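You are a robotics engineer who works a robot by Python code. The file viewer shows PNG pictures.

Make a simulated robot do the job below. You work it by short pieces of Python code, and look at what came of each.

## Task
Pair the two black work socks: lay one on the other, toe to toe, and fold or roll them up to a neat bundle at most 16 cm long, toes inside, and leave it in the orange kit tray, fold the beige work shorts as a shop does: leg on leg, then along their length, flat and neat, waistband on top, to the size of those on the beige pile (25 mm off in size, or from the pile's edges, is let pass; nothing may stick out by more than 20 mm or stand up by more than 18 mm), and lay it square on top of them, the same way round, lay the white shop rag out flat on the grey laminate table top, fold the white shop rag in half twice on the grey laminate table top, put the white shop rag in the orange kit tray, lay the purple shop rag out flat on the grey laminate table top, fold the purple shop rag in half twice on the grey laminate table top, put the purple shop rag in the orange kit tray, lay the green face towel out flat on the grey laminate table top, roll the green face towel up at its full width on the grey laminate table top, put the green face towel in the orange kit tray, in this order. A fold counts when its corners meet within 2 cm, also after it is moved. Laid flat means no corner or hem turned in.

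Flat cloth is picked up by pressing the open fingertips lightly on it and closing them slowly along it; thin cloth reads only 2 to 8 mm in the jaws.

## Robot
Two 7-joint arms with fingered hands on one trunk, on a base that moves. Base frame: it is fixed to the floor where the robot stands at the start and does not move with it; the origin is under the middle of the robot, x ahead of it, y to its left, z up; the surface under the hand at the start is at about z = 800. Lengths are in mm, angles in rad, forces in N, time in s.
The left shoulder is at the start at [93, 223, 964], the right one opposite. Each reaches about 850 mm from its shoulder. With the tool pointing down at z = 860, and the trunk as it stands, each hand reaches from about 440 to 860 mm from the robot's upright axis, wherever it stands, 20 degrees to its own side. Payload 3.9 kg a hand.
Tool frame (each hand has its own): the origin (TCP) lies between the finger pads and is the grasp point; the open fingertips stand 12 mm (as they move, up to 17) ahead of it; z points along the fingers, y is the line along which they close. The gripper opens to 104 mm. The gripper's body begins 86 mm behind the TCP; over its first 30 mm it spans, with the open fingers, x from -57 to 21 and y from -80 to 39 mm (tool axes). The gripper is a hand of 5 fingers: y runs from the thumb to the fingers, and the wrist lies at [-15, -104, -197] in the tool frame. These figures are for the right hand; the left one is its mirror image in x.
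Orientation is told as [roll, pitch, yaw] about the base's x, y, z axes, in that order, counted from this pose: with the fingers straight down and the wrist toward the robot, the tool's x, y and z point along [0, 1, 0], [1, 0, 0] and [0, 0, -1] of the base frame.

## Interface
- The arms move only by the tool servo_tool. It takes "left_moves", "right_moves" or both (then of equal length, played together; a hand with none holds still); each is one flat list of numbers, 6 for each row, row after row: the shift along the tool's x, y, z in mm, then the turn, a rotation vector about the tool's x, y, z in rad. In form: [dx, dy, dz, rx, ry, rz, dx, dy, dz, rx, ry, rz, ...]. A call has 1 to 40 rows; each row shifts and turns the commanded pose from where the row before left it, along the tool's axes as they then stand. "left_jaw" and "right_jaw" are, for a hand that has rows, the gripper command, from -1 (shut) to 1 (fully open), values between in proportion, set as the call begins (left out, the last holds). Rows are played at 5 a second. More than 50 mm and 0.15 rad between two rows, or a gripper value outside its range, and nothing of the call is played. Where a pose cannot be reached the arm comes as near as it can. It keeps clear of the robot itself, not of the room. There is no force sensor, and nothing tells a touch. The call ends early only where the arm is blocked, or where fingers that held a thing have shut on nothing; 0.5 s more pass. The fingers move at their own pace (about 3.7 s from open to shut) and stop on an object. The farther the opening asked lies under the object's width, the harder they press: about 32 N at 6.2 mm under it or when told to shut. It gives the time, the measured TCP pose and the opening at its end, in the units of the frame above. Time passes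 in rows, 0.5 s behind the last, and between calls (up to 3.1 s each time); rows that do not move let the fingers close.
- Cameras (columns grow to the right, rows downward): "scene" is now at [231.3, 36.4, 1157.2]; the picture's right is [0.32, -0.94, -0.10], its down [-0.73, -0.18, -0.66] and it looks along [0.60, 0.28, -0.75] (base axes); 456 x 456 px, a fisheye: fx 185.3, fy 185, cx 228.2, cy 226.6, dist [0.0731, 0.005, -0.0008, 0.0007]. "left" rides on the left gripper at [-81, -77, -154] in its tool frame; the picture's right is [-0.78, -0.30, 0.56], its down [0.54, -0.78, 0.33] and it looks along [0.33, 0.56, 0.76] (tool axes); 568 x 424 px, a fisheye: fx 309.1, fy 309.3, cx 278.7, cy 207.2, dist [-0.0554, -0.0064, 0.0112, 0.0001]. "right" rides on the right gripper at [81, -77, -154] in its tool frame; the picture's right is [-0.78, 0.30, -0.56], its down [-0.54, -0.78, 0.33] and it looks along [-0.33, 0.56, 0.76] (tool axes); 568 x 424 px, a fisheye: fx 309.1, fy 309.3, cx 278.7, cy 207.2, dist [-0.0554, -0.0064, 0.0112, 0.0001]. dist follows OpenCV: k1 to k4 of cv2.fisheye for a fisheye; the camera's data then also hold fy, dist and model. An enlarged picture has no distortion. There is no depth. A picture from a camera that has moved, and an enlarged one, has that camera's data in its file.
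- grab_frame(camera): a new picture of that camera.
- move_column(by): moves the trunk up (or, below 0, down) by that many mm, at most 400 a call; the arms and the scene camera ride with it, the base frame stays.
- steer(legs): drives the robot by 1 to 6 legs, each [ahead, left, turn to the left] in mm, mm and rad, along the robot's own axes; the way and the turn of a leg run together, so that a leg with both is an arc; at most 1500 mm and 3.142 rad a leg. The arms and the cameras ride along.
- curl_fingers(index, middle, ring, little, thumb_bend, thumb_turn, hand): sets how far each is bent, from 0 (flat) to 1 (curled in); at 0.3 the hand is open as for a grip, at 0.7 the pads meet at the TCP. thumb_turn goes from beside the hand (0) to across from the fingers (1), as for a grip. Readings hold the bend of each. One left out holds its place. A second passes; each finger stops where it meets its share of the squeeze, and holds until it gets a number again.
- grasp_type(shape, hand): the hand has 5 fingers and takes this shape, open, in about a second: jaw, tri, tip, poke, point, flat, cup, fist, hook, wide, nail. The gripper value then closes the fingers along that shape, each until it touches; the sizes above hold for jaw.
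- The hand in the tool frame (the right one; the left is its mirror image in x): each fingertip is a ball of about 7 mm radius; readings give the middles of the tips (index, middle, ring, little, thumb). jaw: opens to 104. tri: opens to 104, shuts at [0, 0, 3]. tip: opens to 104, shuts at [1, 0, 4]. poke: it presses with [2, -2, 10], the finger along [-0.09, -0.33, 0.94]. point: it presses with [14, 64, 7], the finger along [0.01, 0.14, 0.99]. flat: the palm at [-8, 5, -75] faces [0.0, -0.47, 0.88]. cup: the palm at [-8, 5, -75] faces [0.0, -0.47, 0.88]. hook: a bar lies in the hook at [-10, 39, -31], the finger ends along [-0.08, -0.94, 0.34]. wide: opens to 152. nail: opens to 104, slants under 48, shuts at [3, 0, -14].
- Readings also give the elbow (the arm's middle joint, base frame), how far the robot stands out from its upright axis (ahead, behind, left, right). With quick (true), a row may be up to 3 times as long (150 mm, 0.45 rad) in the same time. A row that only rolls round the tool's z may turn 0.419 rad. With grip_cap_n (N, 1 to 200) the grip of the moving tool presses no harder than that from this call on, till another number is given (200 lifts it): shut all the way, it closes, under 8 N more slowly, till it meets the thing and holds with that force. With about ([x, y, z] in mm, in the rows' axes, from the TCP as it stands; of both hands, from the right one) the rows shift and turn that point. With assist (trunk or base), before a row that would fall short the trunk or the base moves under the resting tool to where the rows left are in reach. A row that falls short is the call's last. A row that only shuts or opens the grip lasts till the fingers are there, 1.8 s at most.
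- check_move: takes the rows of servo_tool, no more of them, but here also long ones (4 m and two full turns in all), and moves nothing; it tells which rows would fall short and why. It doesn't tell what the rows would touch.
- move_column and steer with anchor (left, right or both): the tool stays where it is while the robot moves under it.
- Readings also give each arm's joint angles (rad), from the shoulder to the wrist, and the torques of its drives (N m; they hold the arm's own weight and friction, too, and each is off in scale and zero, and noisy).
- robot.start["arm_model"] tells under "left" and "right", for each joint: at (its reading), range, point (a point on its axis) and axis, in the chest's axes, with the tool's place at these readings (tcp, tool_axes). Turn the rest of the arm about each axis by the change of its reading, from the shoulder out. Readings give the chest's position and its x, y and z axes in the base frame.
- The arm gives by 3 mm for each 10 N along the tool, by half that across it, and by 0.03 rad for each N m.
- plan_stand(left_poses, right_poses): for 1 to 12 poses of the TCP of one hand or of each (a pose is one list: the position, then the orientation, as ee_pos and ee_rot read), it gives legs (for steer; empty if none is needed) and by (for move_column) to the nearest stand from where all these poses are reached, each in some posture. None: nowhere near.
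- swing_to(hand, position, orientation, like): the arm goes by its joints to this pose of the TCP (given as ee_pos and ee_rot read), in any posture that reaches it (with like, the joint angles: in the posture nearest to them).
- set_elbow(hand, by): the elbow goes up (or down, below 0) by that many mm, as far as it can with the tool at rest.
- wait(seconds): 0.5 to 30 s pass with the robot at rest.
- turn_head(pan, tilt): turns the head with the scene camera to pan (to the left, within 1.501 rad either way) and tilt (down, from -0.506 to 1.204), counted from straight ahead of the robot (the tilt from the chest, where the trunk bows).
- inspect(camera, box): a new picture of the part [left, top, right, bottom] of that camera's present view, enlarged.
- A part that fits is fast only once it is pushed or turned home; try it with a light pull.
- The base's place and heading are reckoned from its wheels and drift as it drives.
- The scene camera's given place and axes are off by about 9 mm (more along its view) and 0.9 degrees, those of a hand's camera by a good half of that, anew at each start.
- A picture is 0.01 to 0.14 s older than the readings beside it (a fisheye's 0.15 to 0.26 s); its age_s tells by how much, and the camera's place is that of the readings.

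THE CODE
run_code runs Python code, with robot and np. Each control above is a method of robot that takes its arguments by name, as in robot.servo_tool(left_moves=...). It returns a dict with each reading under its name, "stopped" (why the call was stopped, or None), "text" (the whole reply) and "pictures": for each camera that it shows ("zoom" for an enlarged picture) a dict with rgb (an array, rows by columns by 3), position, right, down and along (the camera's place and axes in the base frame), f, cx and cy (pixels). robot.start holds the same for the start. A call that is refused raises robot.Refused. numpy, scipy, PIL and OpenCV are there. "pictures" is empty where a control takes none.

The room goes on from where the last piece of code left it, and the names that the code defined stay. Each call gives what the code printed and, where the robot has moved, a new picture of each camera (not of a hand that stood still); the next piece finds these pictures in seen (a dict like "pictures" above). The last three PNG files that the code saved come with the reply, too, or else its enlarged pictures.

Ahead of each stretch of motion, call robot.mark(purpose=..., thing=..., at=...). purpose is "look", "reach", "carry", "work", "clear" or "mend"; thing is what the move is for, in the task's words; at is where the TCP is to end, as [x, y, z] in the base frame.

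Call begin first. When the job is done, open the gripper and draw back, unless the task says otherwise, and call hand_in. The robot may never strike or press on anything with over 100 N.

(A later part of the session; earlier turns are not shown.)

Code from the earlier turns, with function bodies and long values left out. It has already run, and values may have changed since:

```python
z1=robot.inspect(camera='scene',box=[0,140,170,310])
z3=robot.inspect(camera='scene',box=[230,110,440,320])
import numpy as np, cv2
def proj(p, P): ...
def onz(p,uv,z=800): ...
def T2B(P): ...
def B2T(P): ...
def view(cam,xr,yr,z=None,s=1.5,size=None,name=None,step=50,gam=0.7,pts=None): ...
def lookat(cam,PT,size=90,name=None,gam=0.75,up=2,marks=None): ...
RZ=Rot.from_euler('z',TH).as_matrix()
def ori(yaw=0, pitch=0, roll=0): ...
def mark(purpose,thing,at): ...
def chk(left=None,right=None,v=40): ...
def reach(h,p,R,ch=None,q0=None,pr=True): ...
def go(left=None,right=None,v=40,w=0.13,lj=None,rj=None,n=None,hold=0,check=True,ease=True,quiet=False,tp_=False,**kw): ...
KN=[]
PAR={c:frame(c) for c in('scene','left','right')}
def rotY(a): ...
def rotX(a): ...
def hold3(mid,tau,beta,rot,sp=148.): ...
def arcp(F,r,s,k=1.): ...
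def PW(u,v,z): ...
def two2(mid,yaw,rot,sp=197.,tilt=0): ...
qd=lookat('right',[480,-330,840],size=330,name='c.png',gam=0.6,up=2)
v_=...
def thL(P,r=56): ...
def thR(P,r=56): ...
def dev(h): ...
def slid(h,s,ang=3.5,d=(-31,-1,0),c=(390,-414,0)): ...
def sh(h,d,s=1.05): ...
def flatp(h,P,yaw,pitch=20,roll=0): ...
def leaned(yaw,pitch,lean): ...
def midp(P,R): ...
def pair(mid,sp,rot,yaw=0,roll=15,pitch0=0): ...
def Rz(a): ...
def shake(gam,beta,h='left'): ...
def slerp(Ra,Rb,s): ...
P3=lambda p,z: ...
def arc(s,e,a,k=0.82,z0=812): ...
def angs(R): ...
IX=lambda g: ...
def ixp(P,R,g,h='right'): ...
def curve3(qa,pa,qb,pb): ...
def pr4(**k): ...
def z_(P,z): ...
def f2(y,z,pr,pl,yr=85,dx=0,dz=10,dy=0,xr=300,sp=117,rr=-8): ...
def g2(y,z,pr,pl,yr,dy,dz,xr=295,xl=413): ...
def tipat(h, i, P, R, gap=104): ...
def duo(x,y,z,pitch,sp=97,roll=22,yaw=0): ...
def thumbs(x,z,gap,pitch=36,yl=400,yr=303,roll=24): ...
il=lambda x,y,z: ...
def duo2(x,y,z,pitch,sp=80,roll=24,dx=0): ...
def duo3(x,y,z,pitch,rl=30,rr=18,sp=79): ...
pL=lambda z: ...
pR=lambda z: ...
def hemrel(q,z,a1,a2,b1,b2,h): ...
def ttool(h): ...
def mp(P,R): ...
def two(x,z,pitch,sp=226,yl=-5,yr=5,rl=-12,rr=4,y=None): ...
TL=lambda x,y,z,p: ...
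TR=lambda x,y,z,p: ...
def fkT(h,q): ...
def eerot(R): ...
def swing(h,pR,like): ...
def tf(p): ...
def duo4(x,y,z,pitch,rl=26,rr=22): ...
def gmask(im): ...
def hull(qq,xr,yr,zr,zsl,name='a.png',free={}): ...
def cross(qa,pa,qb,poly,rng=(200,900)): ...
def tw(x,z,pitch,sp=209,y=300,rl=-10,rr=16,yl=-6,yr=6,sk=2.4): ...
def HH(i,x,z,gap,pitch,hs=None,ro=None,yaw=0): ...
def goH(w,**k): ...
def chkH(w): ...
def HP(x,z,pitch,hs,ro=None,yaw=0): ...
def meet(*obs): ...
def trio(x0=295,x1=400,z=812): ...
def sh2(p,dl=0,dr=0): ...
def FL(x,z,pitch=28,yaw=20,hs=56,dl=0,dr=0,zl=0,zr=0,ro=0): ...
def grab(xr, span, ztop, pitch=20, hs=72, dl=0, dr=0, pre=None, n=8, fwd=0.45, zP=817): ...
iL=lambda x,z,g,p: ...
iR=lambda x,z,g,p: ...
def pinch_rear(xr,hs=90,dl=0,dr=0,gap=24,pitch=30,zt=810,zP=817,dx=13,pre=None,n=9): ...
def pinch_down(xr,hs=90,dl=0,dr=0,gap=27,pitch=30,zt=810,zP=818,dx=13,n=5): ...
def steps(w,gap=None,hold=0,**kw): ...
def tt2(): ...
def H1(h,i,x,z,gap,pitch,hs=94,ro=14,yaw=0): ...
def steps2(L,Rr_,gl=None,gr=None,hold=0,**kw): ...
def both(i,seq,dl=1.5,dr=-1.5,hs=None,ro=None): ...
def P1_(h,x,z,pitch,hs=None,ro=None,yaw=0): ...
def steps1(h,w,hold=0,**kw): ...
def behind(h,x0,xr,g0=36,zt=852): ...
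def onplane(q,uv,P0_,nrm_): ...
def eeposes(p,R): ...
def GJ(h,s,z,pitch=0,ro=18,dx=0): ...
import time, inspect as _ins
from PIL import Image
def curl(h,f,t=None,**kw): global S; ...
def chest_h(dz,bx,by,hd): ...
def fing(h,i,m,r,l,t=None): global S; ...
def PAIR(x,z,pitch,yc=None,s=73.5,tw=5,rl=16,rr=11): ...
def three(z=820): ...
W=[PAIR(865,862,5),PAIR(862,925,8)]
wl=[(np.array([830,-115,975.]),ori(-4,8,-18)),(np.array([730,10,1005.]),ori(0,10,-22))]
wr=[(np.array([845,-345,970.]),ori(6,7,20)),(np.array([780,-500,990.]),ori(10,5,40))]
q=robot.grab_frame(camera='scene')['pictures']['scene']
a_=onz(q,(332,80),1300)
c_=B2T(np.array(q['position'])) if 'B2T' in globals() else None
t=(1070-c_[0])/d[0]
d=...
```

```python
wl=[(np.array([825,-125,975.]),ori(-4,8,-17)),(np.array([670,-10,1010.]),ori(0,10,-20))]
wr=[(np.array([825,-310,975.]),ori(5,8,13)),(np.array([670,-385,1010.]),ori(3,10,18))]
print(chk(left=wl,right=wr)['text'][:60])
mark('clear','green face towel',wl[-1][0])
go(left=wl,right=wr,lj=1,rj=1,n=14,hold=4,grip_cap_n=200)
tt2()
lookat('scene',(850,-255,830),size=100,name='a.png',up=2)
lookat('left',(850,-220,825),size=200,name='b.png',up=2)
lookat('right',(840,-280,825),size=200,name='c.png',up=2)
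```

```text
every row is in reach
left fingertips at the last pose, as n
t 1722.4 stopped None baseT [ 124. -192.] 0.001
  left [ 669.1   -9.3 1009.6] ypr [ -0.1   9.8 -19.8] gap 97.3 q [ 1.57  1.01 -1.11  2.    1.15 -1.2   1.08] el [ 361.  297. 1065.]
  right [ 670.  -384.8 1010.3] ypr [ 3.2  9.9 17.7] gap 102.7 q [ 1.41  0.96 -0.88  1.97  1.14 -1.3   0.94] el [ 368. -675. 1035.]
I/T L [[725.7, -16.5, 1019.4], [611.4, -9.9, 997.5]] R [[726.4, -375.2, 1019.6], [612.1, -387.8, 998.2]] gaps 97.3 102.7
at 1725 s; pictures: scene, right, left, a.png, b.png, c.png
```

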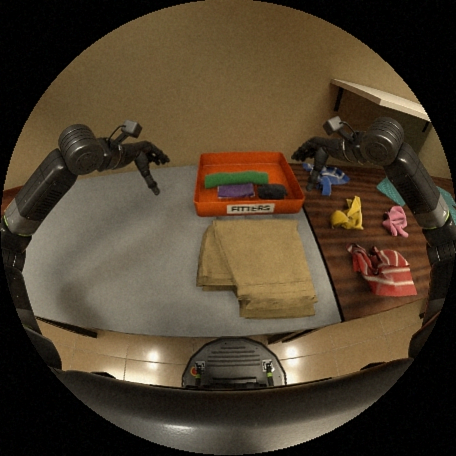

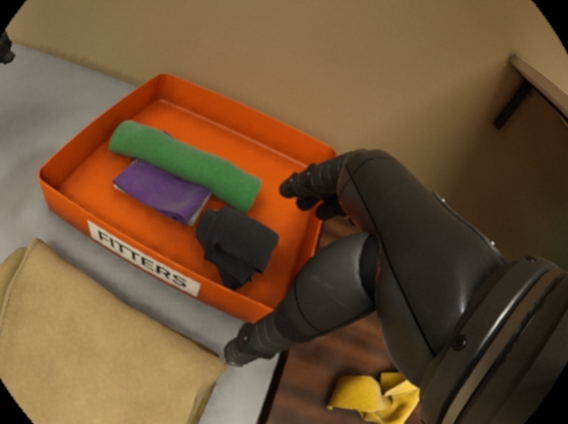

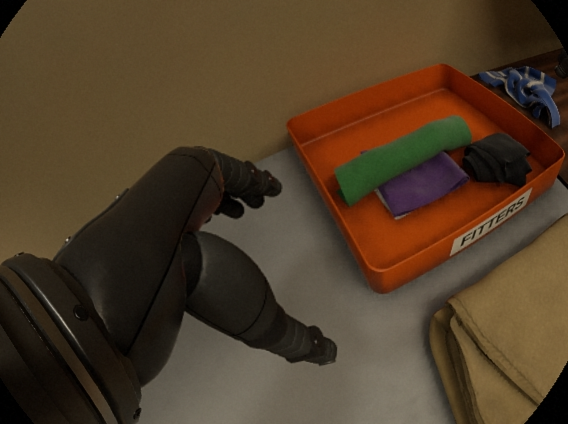

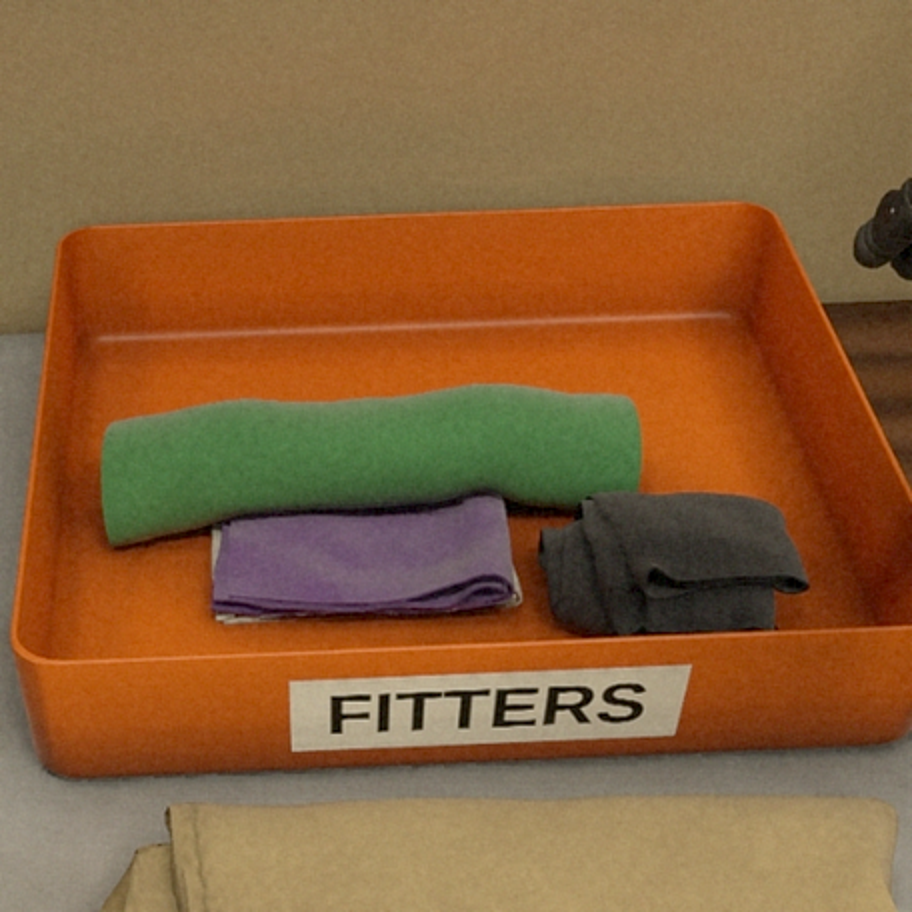

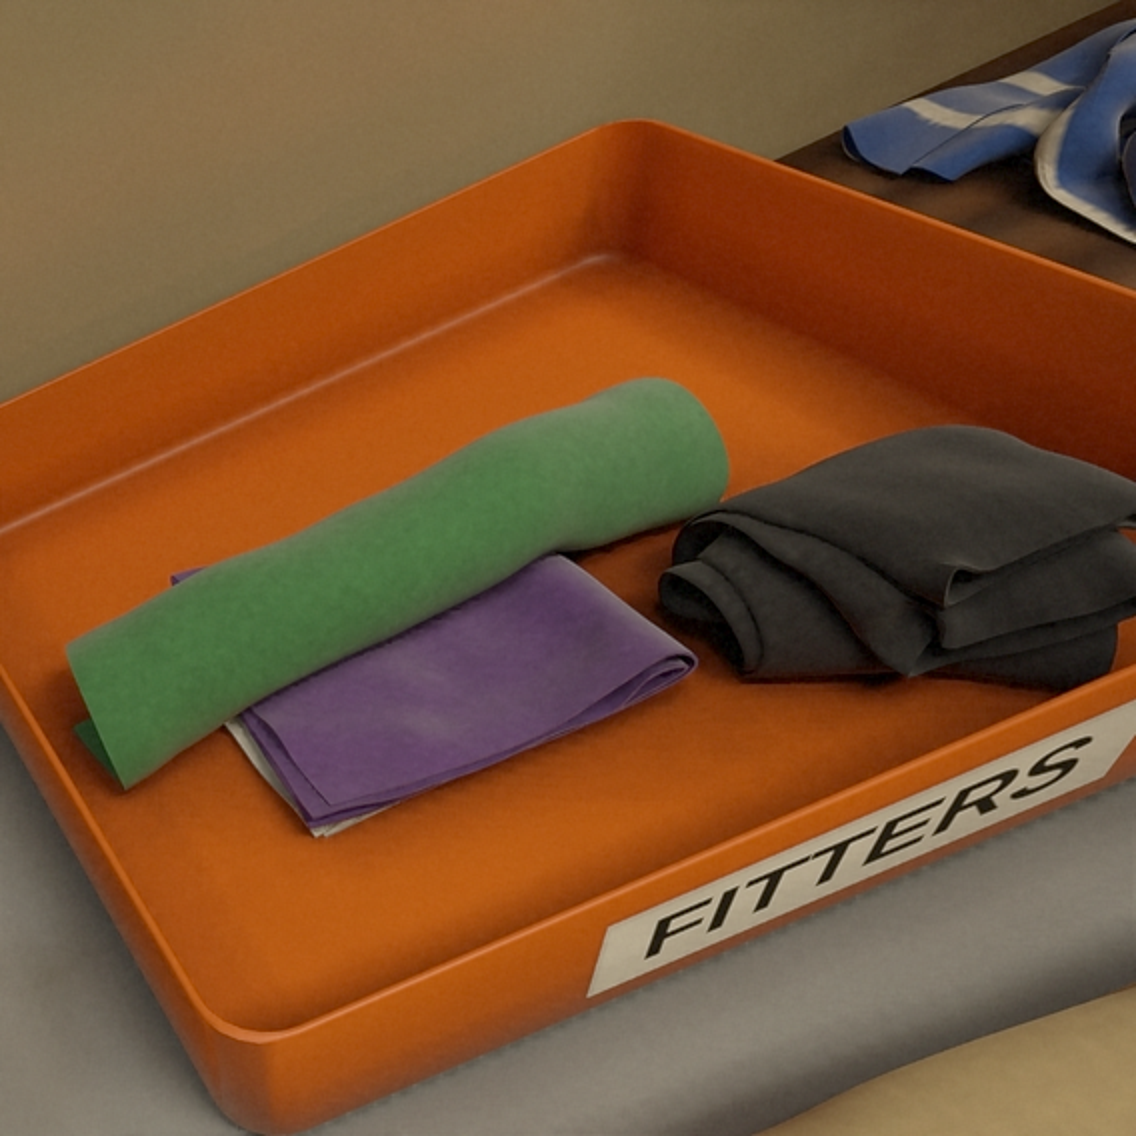

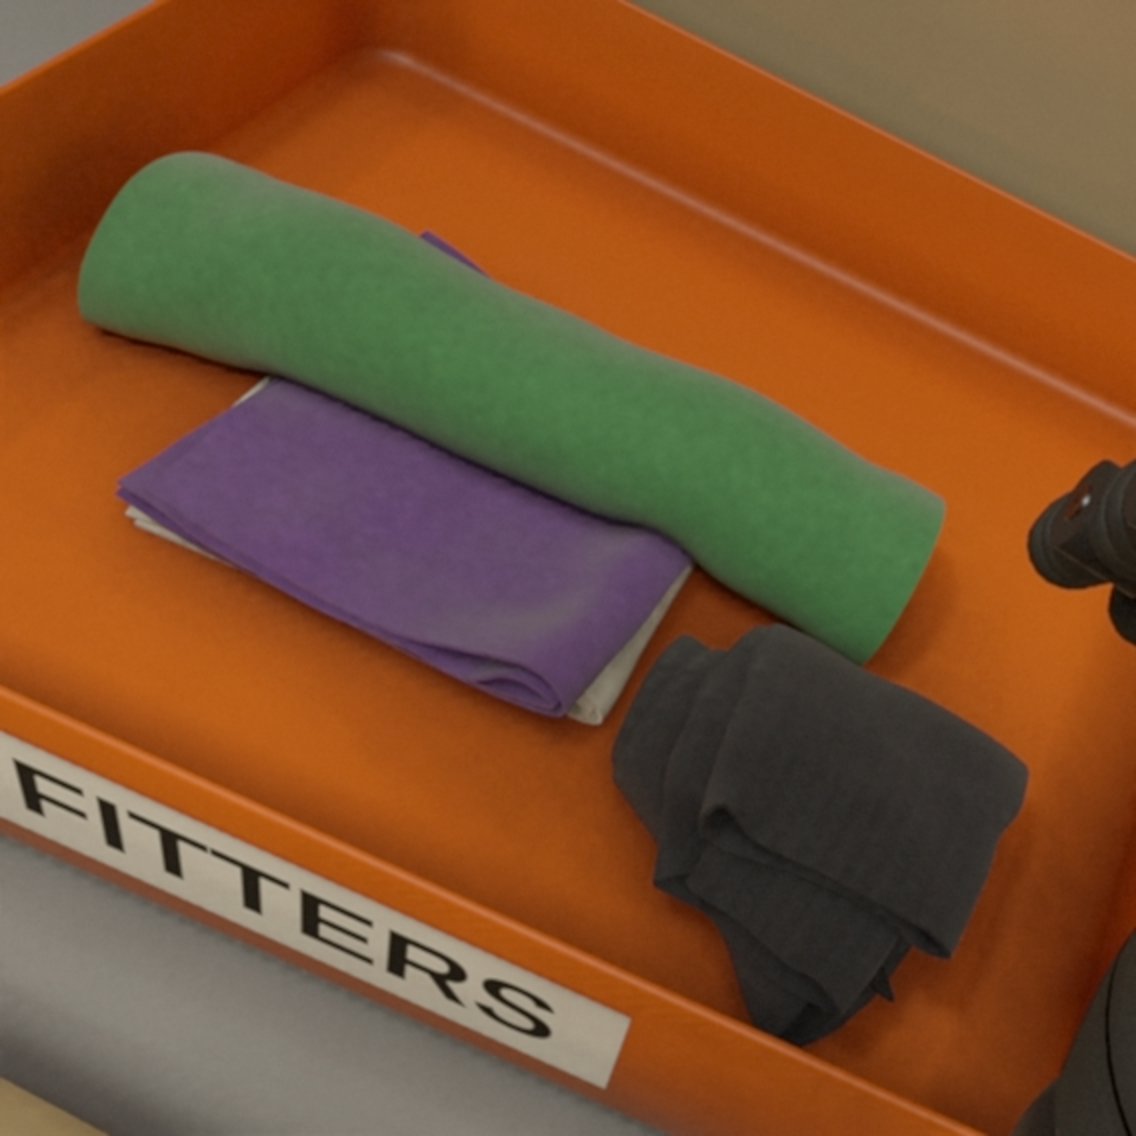

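```python
view('right',(690,960),(-460,-60),z=828,s=2.8,name='a.png',gam=0.55)
qz=lookat('left',(800,-150,812),size=50,name='b.png',up=2)
view('scene',(320,680),(-460,-60),z=850,s=2.6,name='c.png')
```

```text
at 1730 s; pictures: a.png, b.png, c.png
```

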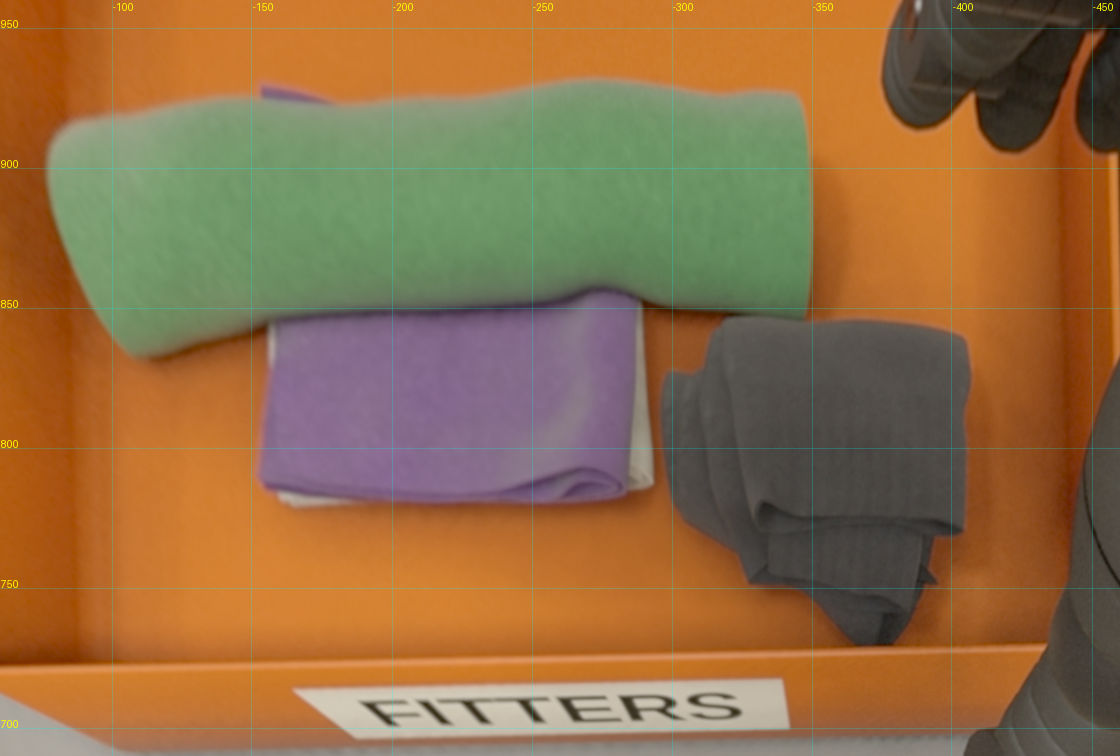

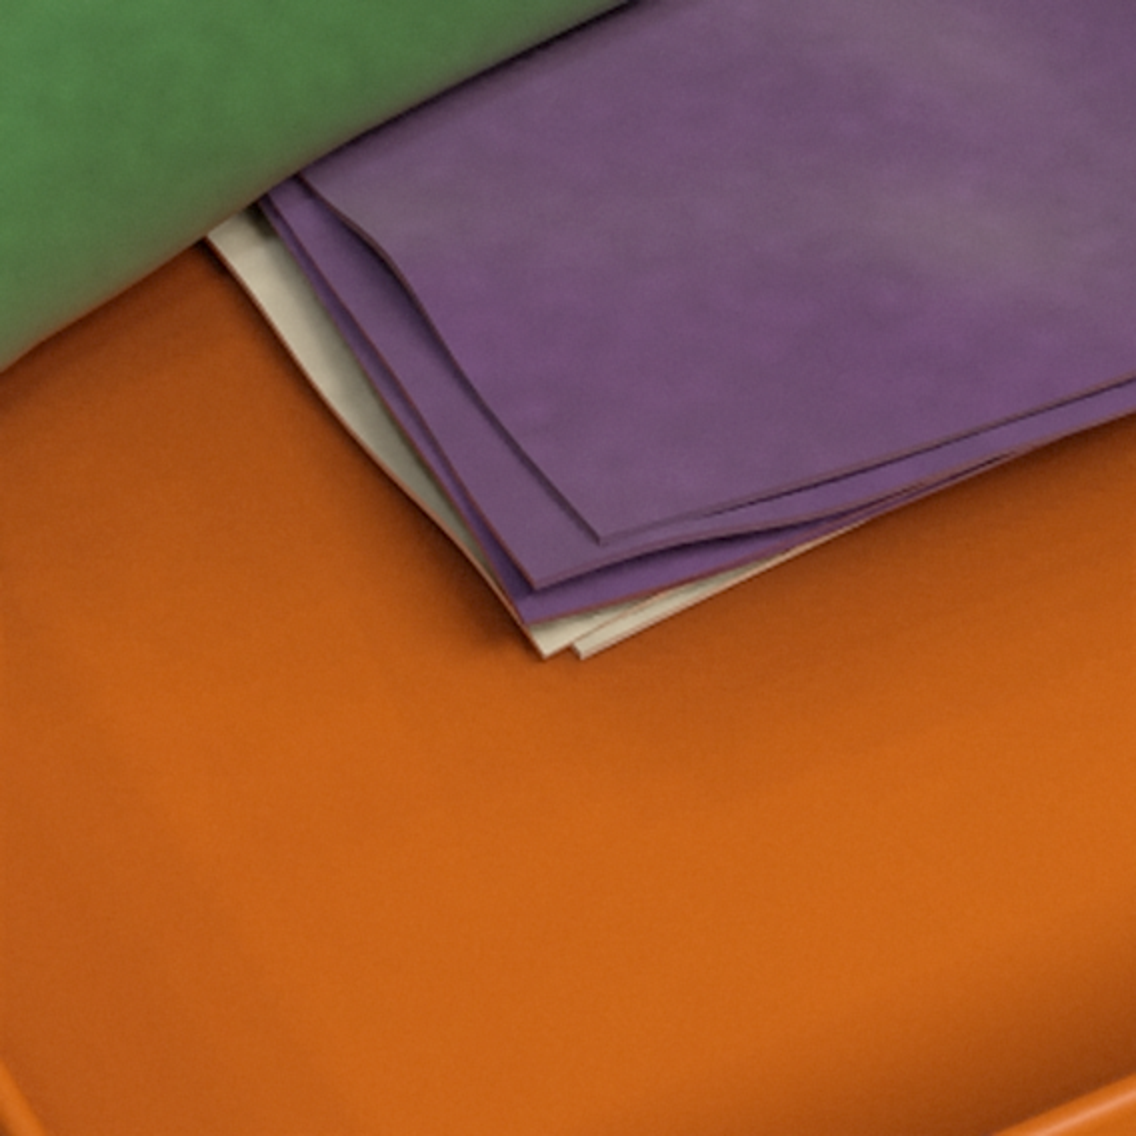

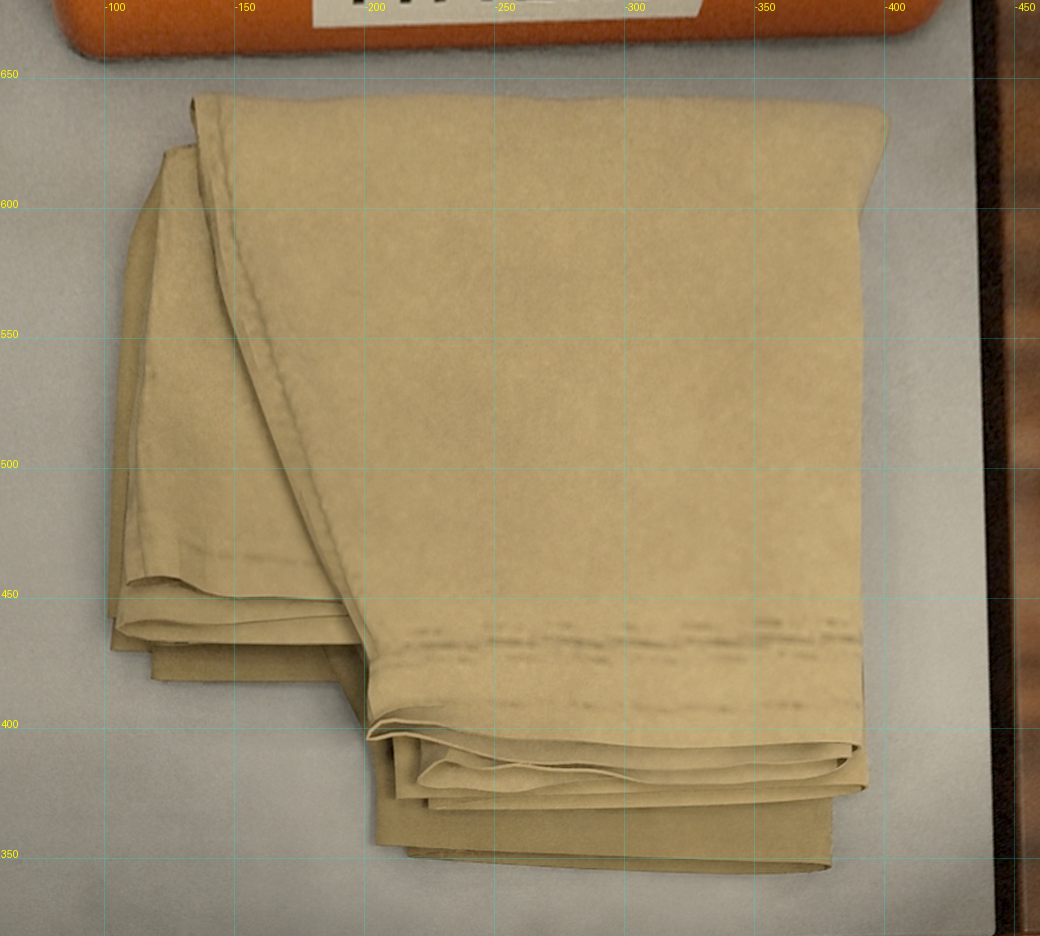

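```python
import os,glob
pics=[]
def scan(name,v,depth=0):
    if isinstance(v,dict):
        if 'rgb' in v and 'position' in v: pics.append((name,v))
        elif depth<3:
            for k,x in v.items(): scan(f'{name}[{k!r}]',x,depth+1)
    elif isinstance(v,(list,tuple)) and depth<2 and len(v)<50:
        for i,x in enumerate(v): scan(f'{name}[{i}]',x,depth+1)
for k,v in list(globals().items()):
    if k not in('pics','v','__builtins__'): scan(k,v)
for nme,v in pics:
    c=B2T(np.array(v['position'])); 
    if c[1]<60 and c[0]<760: print(nme,np.round(c),v['rgb'].shape,round(v['f']))
print(len(pics))
fs=sorted(glob.glob('/tmp/*.png')+glob.glob('*.png'),key=os.path.getmtime); print([ (f,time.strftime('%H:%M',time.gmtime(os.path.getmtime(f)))) for f in fs][:80])
view('right',(480,700),(-440,-70),z=835,s=2.8,name='a.png',gam=0.8)
view('left',(480,700),(-440,-70),z=835,s=2.8,name='b.png',gam=0.8)
qz=lookat('scene',(385,-290,820),size=110,name='c.png',up=2)
```

```text
seen['scene'] [ 273. -193. 1276.] (456, 456, 3) 185
seen['right'] [ 563. -360. 1166.] (424, 568, 3) 309
seen['left'] [ 564.  -32. 1167.] (424, 568, 3) 309
z1['pictures']['zoom'] [ 230.  -45. 1157.] (456, 456, 3) 106
z2['pictures']['zoom'] [ 230.  -45. 1157.] (456, 456, 3) 380
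z3['pictures']['zoom'] [ 230.  -45. 1157.] (456, 456, 3) 106
q [ 275. -193. 1275.] (456, 456, 3) 185
r['pictures']['zoom'] [ 240. -193. 1275.] (456, 456, 3) 162
LAST['scene']['base'] [ 184. -264. 1273.] (456, 456, 3) 185
LAST['right']['base'] [ 404. -535. 1168.] (424, 568, 3) 309
LAST['left']['base'] [ 659. -417. 1087.] (424, 568, 3) 309
KN[0][1] [ 246.   46. 1337.] (456, 456, 3) 185
KN[1][1] [ 246.   46. 1337.] (456, 456, 3) 185
KN[4][1] [ 221. -414. 1104.] (424, 568, 3) 309
KN[5][1] [ 221. -414. 1104.] (424, 568, 3) 309
KN[6][1] [ 246.   46. 1337.] (456, 456, 3) 185
KN[7][1] [ 246.   46. 1337.] (456, 456, 3) 185
KN[8][1] [ 246.   46. 1337.] (456, 456, 3) 185
KN[9][1] [ 246.   46. 1337.] (456, 456, 3) 185
PAR['right'] [ 349. -314. 1104.] (424, 568, 3) 309
q3 [643. -10. 983.] (1136, 1136, 3) 1413
qb [ 465.  -31. 1096.] (1136, 1136, 3) 2303
qd [ 374. -525. 1050.] (1136, 1136, 3) 482
qb_old [ 570. -162. 1072.] (1136, 1136, 3) 1477
v_[0][0] [-114. -275. 1332.] (912, 912, 3) 1607
v_[1][0] [ 307. -555. 1133.] (1136, 1136, 3) 482
qR [566.  27. 996.] (1136, 1136, 3) 2219
qr2 [ 429.    9. 1168.] (1136, 1136, 3) 1213
qr_ [ 429.    9. 1168.] (1136, 1136, 3) 716
qz [ 523. -218. 1170.] (1136, 1136, 3) 4238
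88
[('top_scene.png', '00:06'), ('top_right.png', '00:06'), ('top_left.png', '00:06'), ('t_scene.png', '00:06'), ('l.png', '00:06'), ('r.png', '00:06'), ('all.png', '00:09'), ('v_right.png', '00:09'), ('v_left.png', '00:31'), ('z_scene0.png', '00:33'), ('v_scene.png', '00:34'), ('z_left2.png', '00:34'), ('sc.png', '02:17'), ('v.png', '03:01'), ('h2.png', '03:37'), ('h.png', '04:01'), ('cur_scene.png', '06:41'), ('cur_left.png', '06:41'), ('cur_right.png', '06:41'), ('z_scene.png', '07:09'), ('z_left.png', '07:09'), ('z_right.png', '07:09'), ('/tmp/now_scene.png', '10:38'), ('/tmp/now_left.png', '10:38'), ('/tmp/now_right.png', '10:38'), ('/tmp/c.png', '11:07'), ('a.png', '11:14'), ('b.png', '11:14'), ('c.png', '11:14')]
at 1734 s; pictures: a.png, b.png, c.png
```

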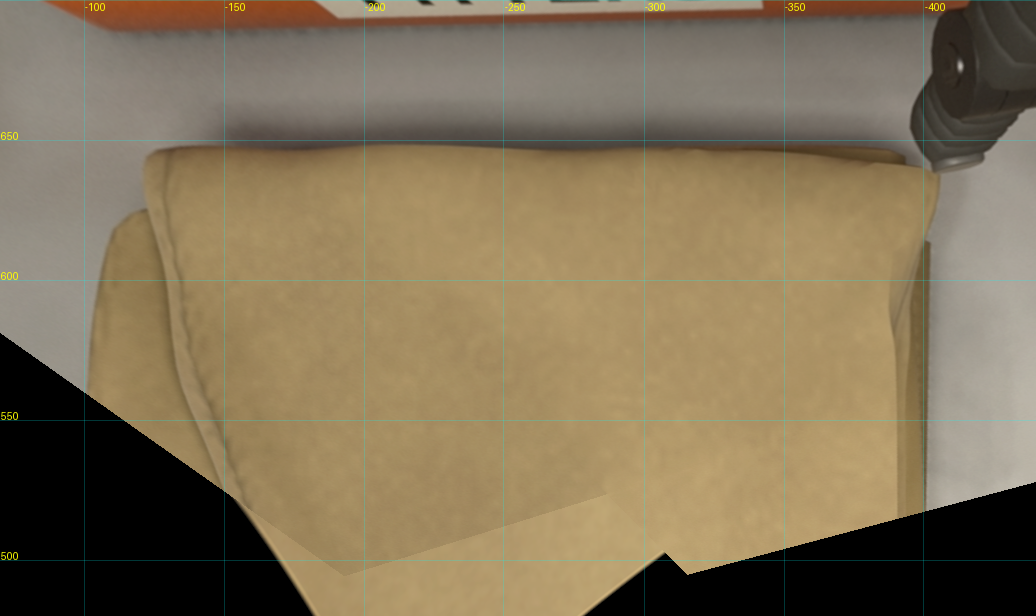

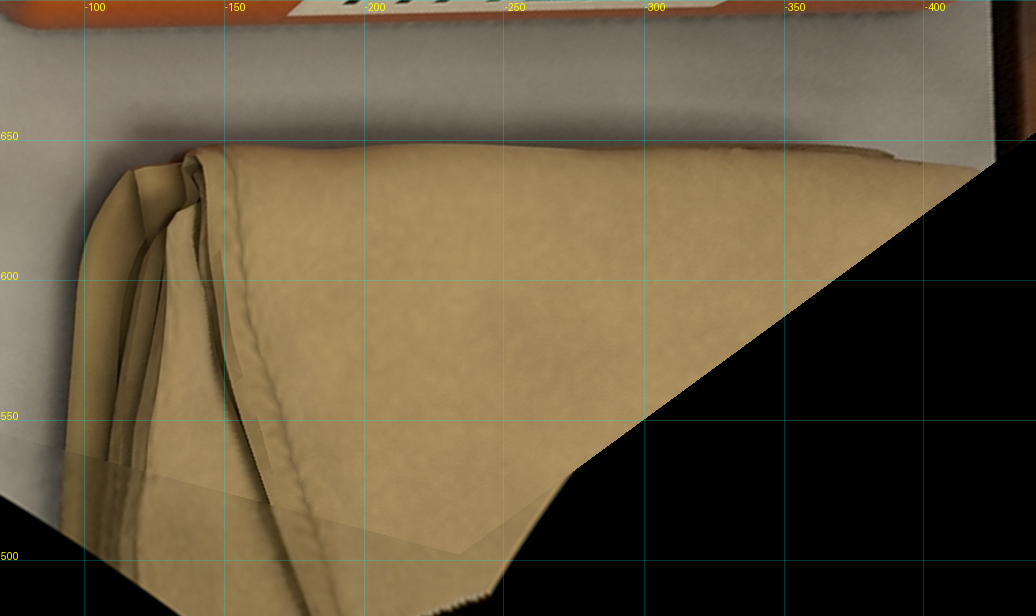

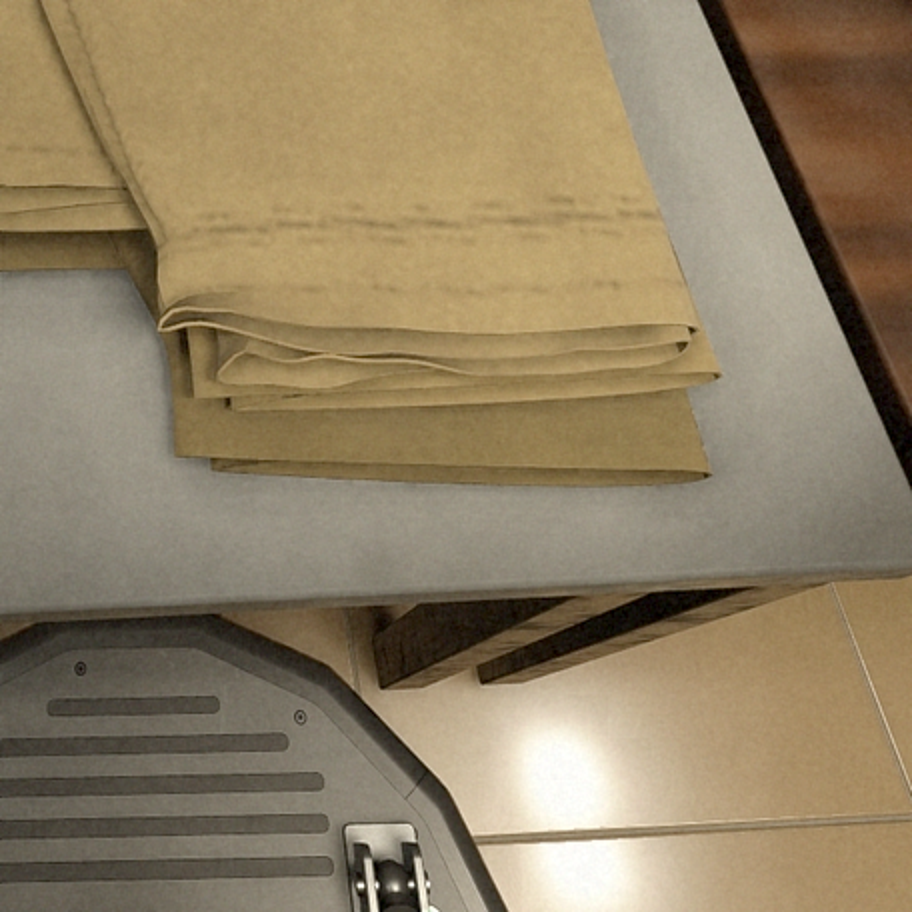

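```python
import cv2
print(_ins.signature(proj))
def rect(p,xr,yr,z,s=2.5):
    xs=np.arange(xr[1],xr[0],-1/s); ys=np.arange(yr[1],yr[0],-1/s)
    X,Y=np.meshgrid(xs,ys,indexing='ij'); PT=np.stack([X,Y,np.full_like(X,z)],-1).reshape(-1,3)
    PB=PT@RZ.T if np.allclose(RZ@np.array([1,0,0.]),T2B(np.array([1,0,0.]))) else np.array([T2B(x) for x in PT])
    d=PB-np.array(p['position']); c=np.stack([d@np.array(p[k]) for k in('right','down','along')],-1)
    if p.get('dist') is not None and len(p['dist']):
        r_=np.hypot(c[:,0],c[:,1]); th=np.arctan2(r_,c[:,2]); k=p['dist']; td=th*(1+k[0]*th**2+k[1]*th**4+k[2]*th**6+k[3]*th**8)
        u=p['cx']+p['f']*td*c[:,0]/r_; v=p['cy']+p['f']*td*c[:,1]/r_
    else:
        u=p['cx']+p['f']*c[:,0]/c[:,2]; v=p['cy']+p['f']*c[:,1]/c[:,2]
    im=cv2.remap(p['rgb'],u.reshape(X.shape).astype(np.float32),v.reshape(X.shape).astype(np.float32),cv2.INTER_CUBIC)
    im=(255*(im/255.)**0.7).astype(np.uint8).copy()
    for x in range(int(np.ceil(xr[0]/50)*50),xr[1],50):
        r_=int((xr[1]-x)*s); cv2.line(im,(0,r_),(im.shape[1],r_),(0,200,160),1); cv2.putText(im,str(x),(0,r_-2),0,0.35,(255,255,0))
    for y in range(int(np.ceil(yr[0]/50)*50),yr[1],50):
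        c_=int((yr[1]-y)*s); cv2.line(im,(c_,0),(c_,im.shape[0]),(0,200,160),1); cv2.putText(im,str(y),(c_+2,10),0,0.35,(255,255,0))
    return im
L=[('start',robot.start['pictures']['scene']),('z1',z1['pictures']['zoom']),('z3',z3['pictures']['zoom']),('KN0',KN[0][1]),('KN4',KN[4][1]),('PAR',PAR['right']),('qd',qd),('v0',v_[0][0]),('v1',v_[1][0])]
ims=[]
for nme,p in L:
    im=rect(p,(280,700),(-460,-40),812,s=1.1); cv2.putText(im,nme,(200,30),0,0.7,(255,0,0),2); ims.append(im)
Image.fromarray(np.vstack([np.hstack(ims[i:i+3]) for i in (0,3,6)])).save('a.png')
```

```text
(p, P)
at 1734 s; pictures: a.png
```

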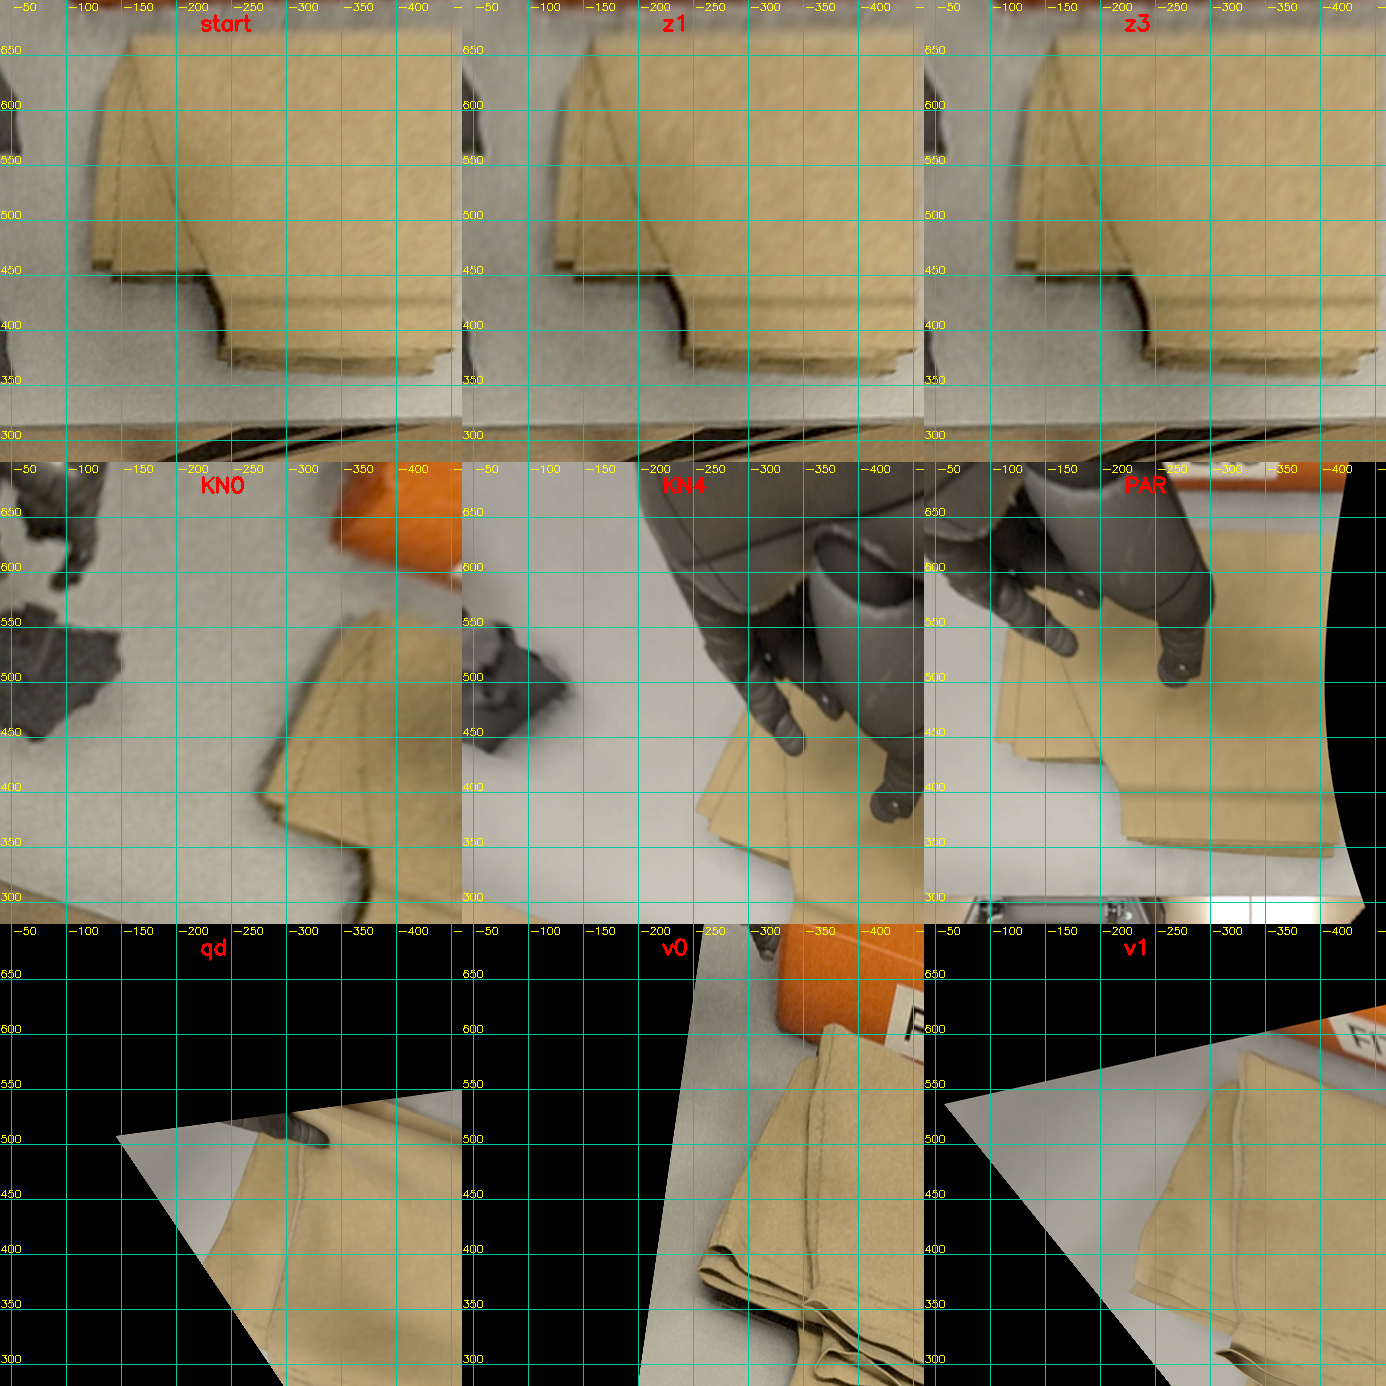

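```python
def asB(p):
    d=dict(p)
    for k in('position','right','down','along'): d[k]=T2B(np.array(p[k],float))
    return d
print(np.round(v_[0][0]['position']),np.round(v_[1][0]['position']),np.round(qz['position']),[x[1] for x in v_])
pts={'bot_L':((211,471),802),'bot_M':((600,486),801),'bot_R':((711,476),804),'sec_L':((232,410),814),'sec_M':((450,403),814),'sec_R':((720,378),818),
     'my_L':((220,383),826),'my_L2':((330,387),824),'my_M':((450,371),826),'my_R':((600,367),826),'mytop_L':((160,328),842),'mytop_M':((450,328),840),'mytop_R':((697,330),838),
     'tab_L':((211,606),799.5),'tab_R':((700,584),799.5)}
for k,(uv,z) in pts.items():
    c=np.array(qz['position']); d=np.array(qz['along'])+np.array(qz['right'])*(uv[0]-qz['cx'])/qz['f']+np.array(qz['down'])*(uv[1]-qz['cy'])/qz['f']
    print(k,np.round(c+d*(z-c[2])/d[2],1))
ims=[rect(asB(p),(310,520),(-440,-80),818,s=3) for p in (v_[0][0],v_[1][0],qz)]
Image.fromarray(np.vstack(ims[:2])).save('a.png'); Image.fromarray(ims[2]).save('b.png')
```

```text
[ -13. -297. 1332.] [ 478. -417. 1133.] [ 264. -185. 1273.] [(837, 751), (710, 858)]
bot_L [ 360.2 -220.   802. ]
bot_M [ 353.2 -360.8  801. ]
bot_R [ 355.2 -400.6  804. ]
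sec_L [ 377.8 -228.4  814. ]
sec_M [ 378.9 -308.9  814. ]
sec_R [ 384.7 -408.9  818. ]
my_L [ 384.  -223.7  826. ]
my_L2 [ 382.5 -263.8  824. ]
my_M [ 386.7 -307.9  826. ]
my_R [ 387.1 -362.8  826. ]
mytop_L [ 398.8 -202.1  842. ]
mytop_M [ 397.5 -307.1  840. ]
mytop_R [ 395.9 -396.6  838. ]
tab_L [ 318.7 -217.   799.5]
tab_R [ 322.6 -387.1  799.5]
at 1734 s; pictures: a.png, b.png
```

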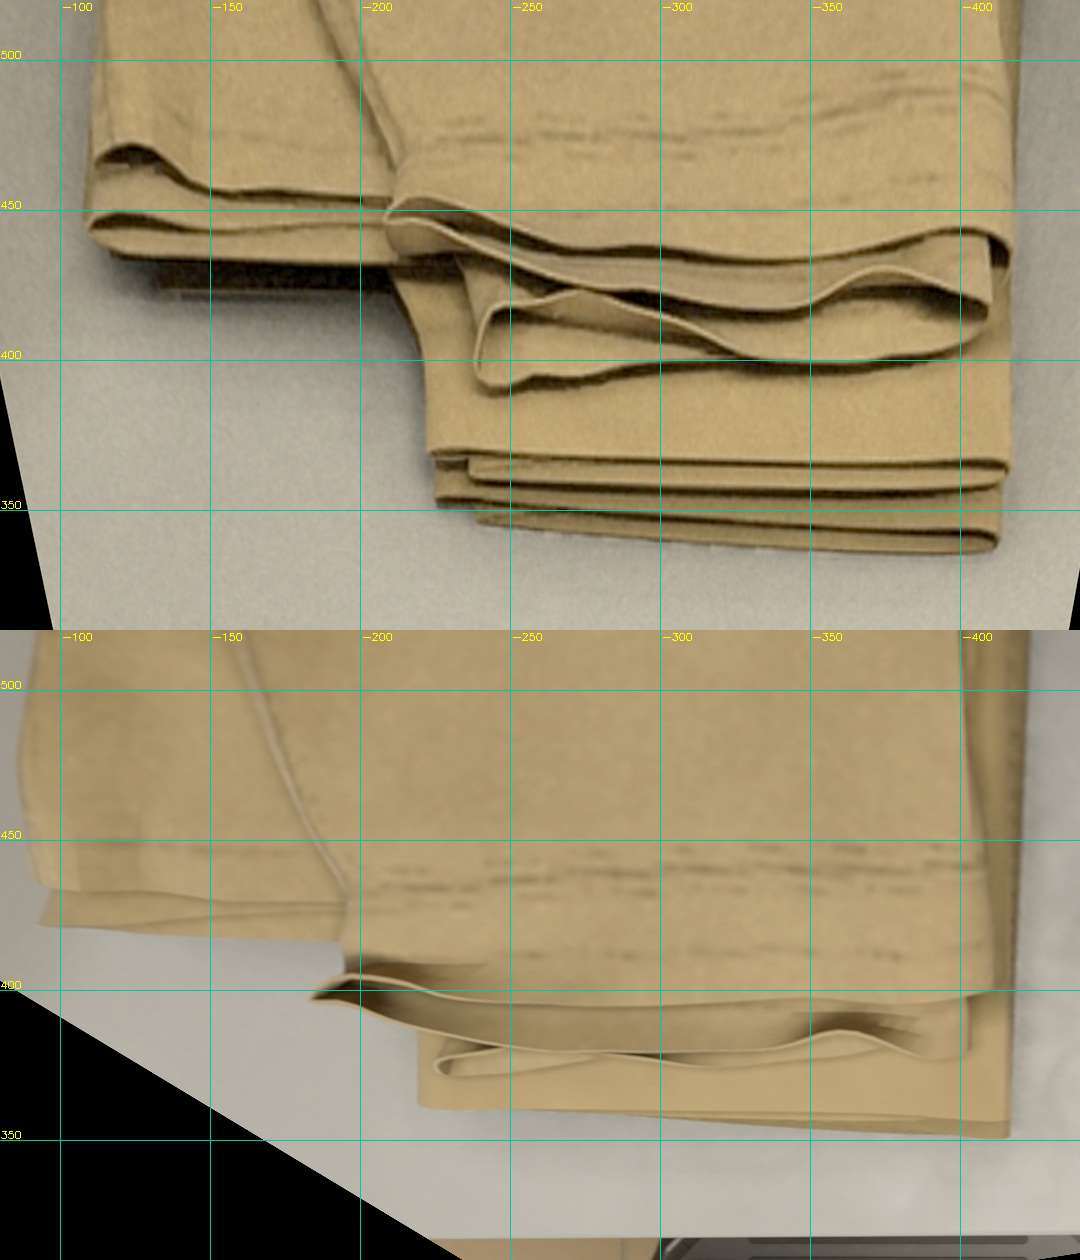

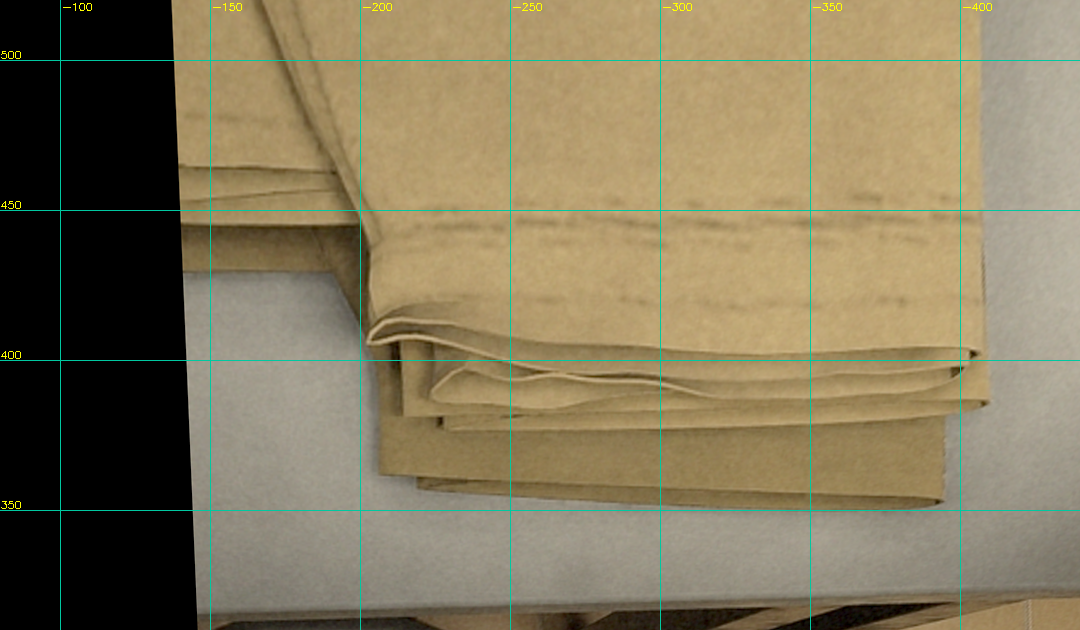

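Request:
hand_in()

```text
Handed in.
```

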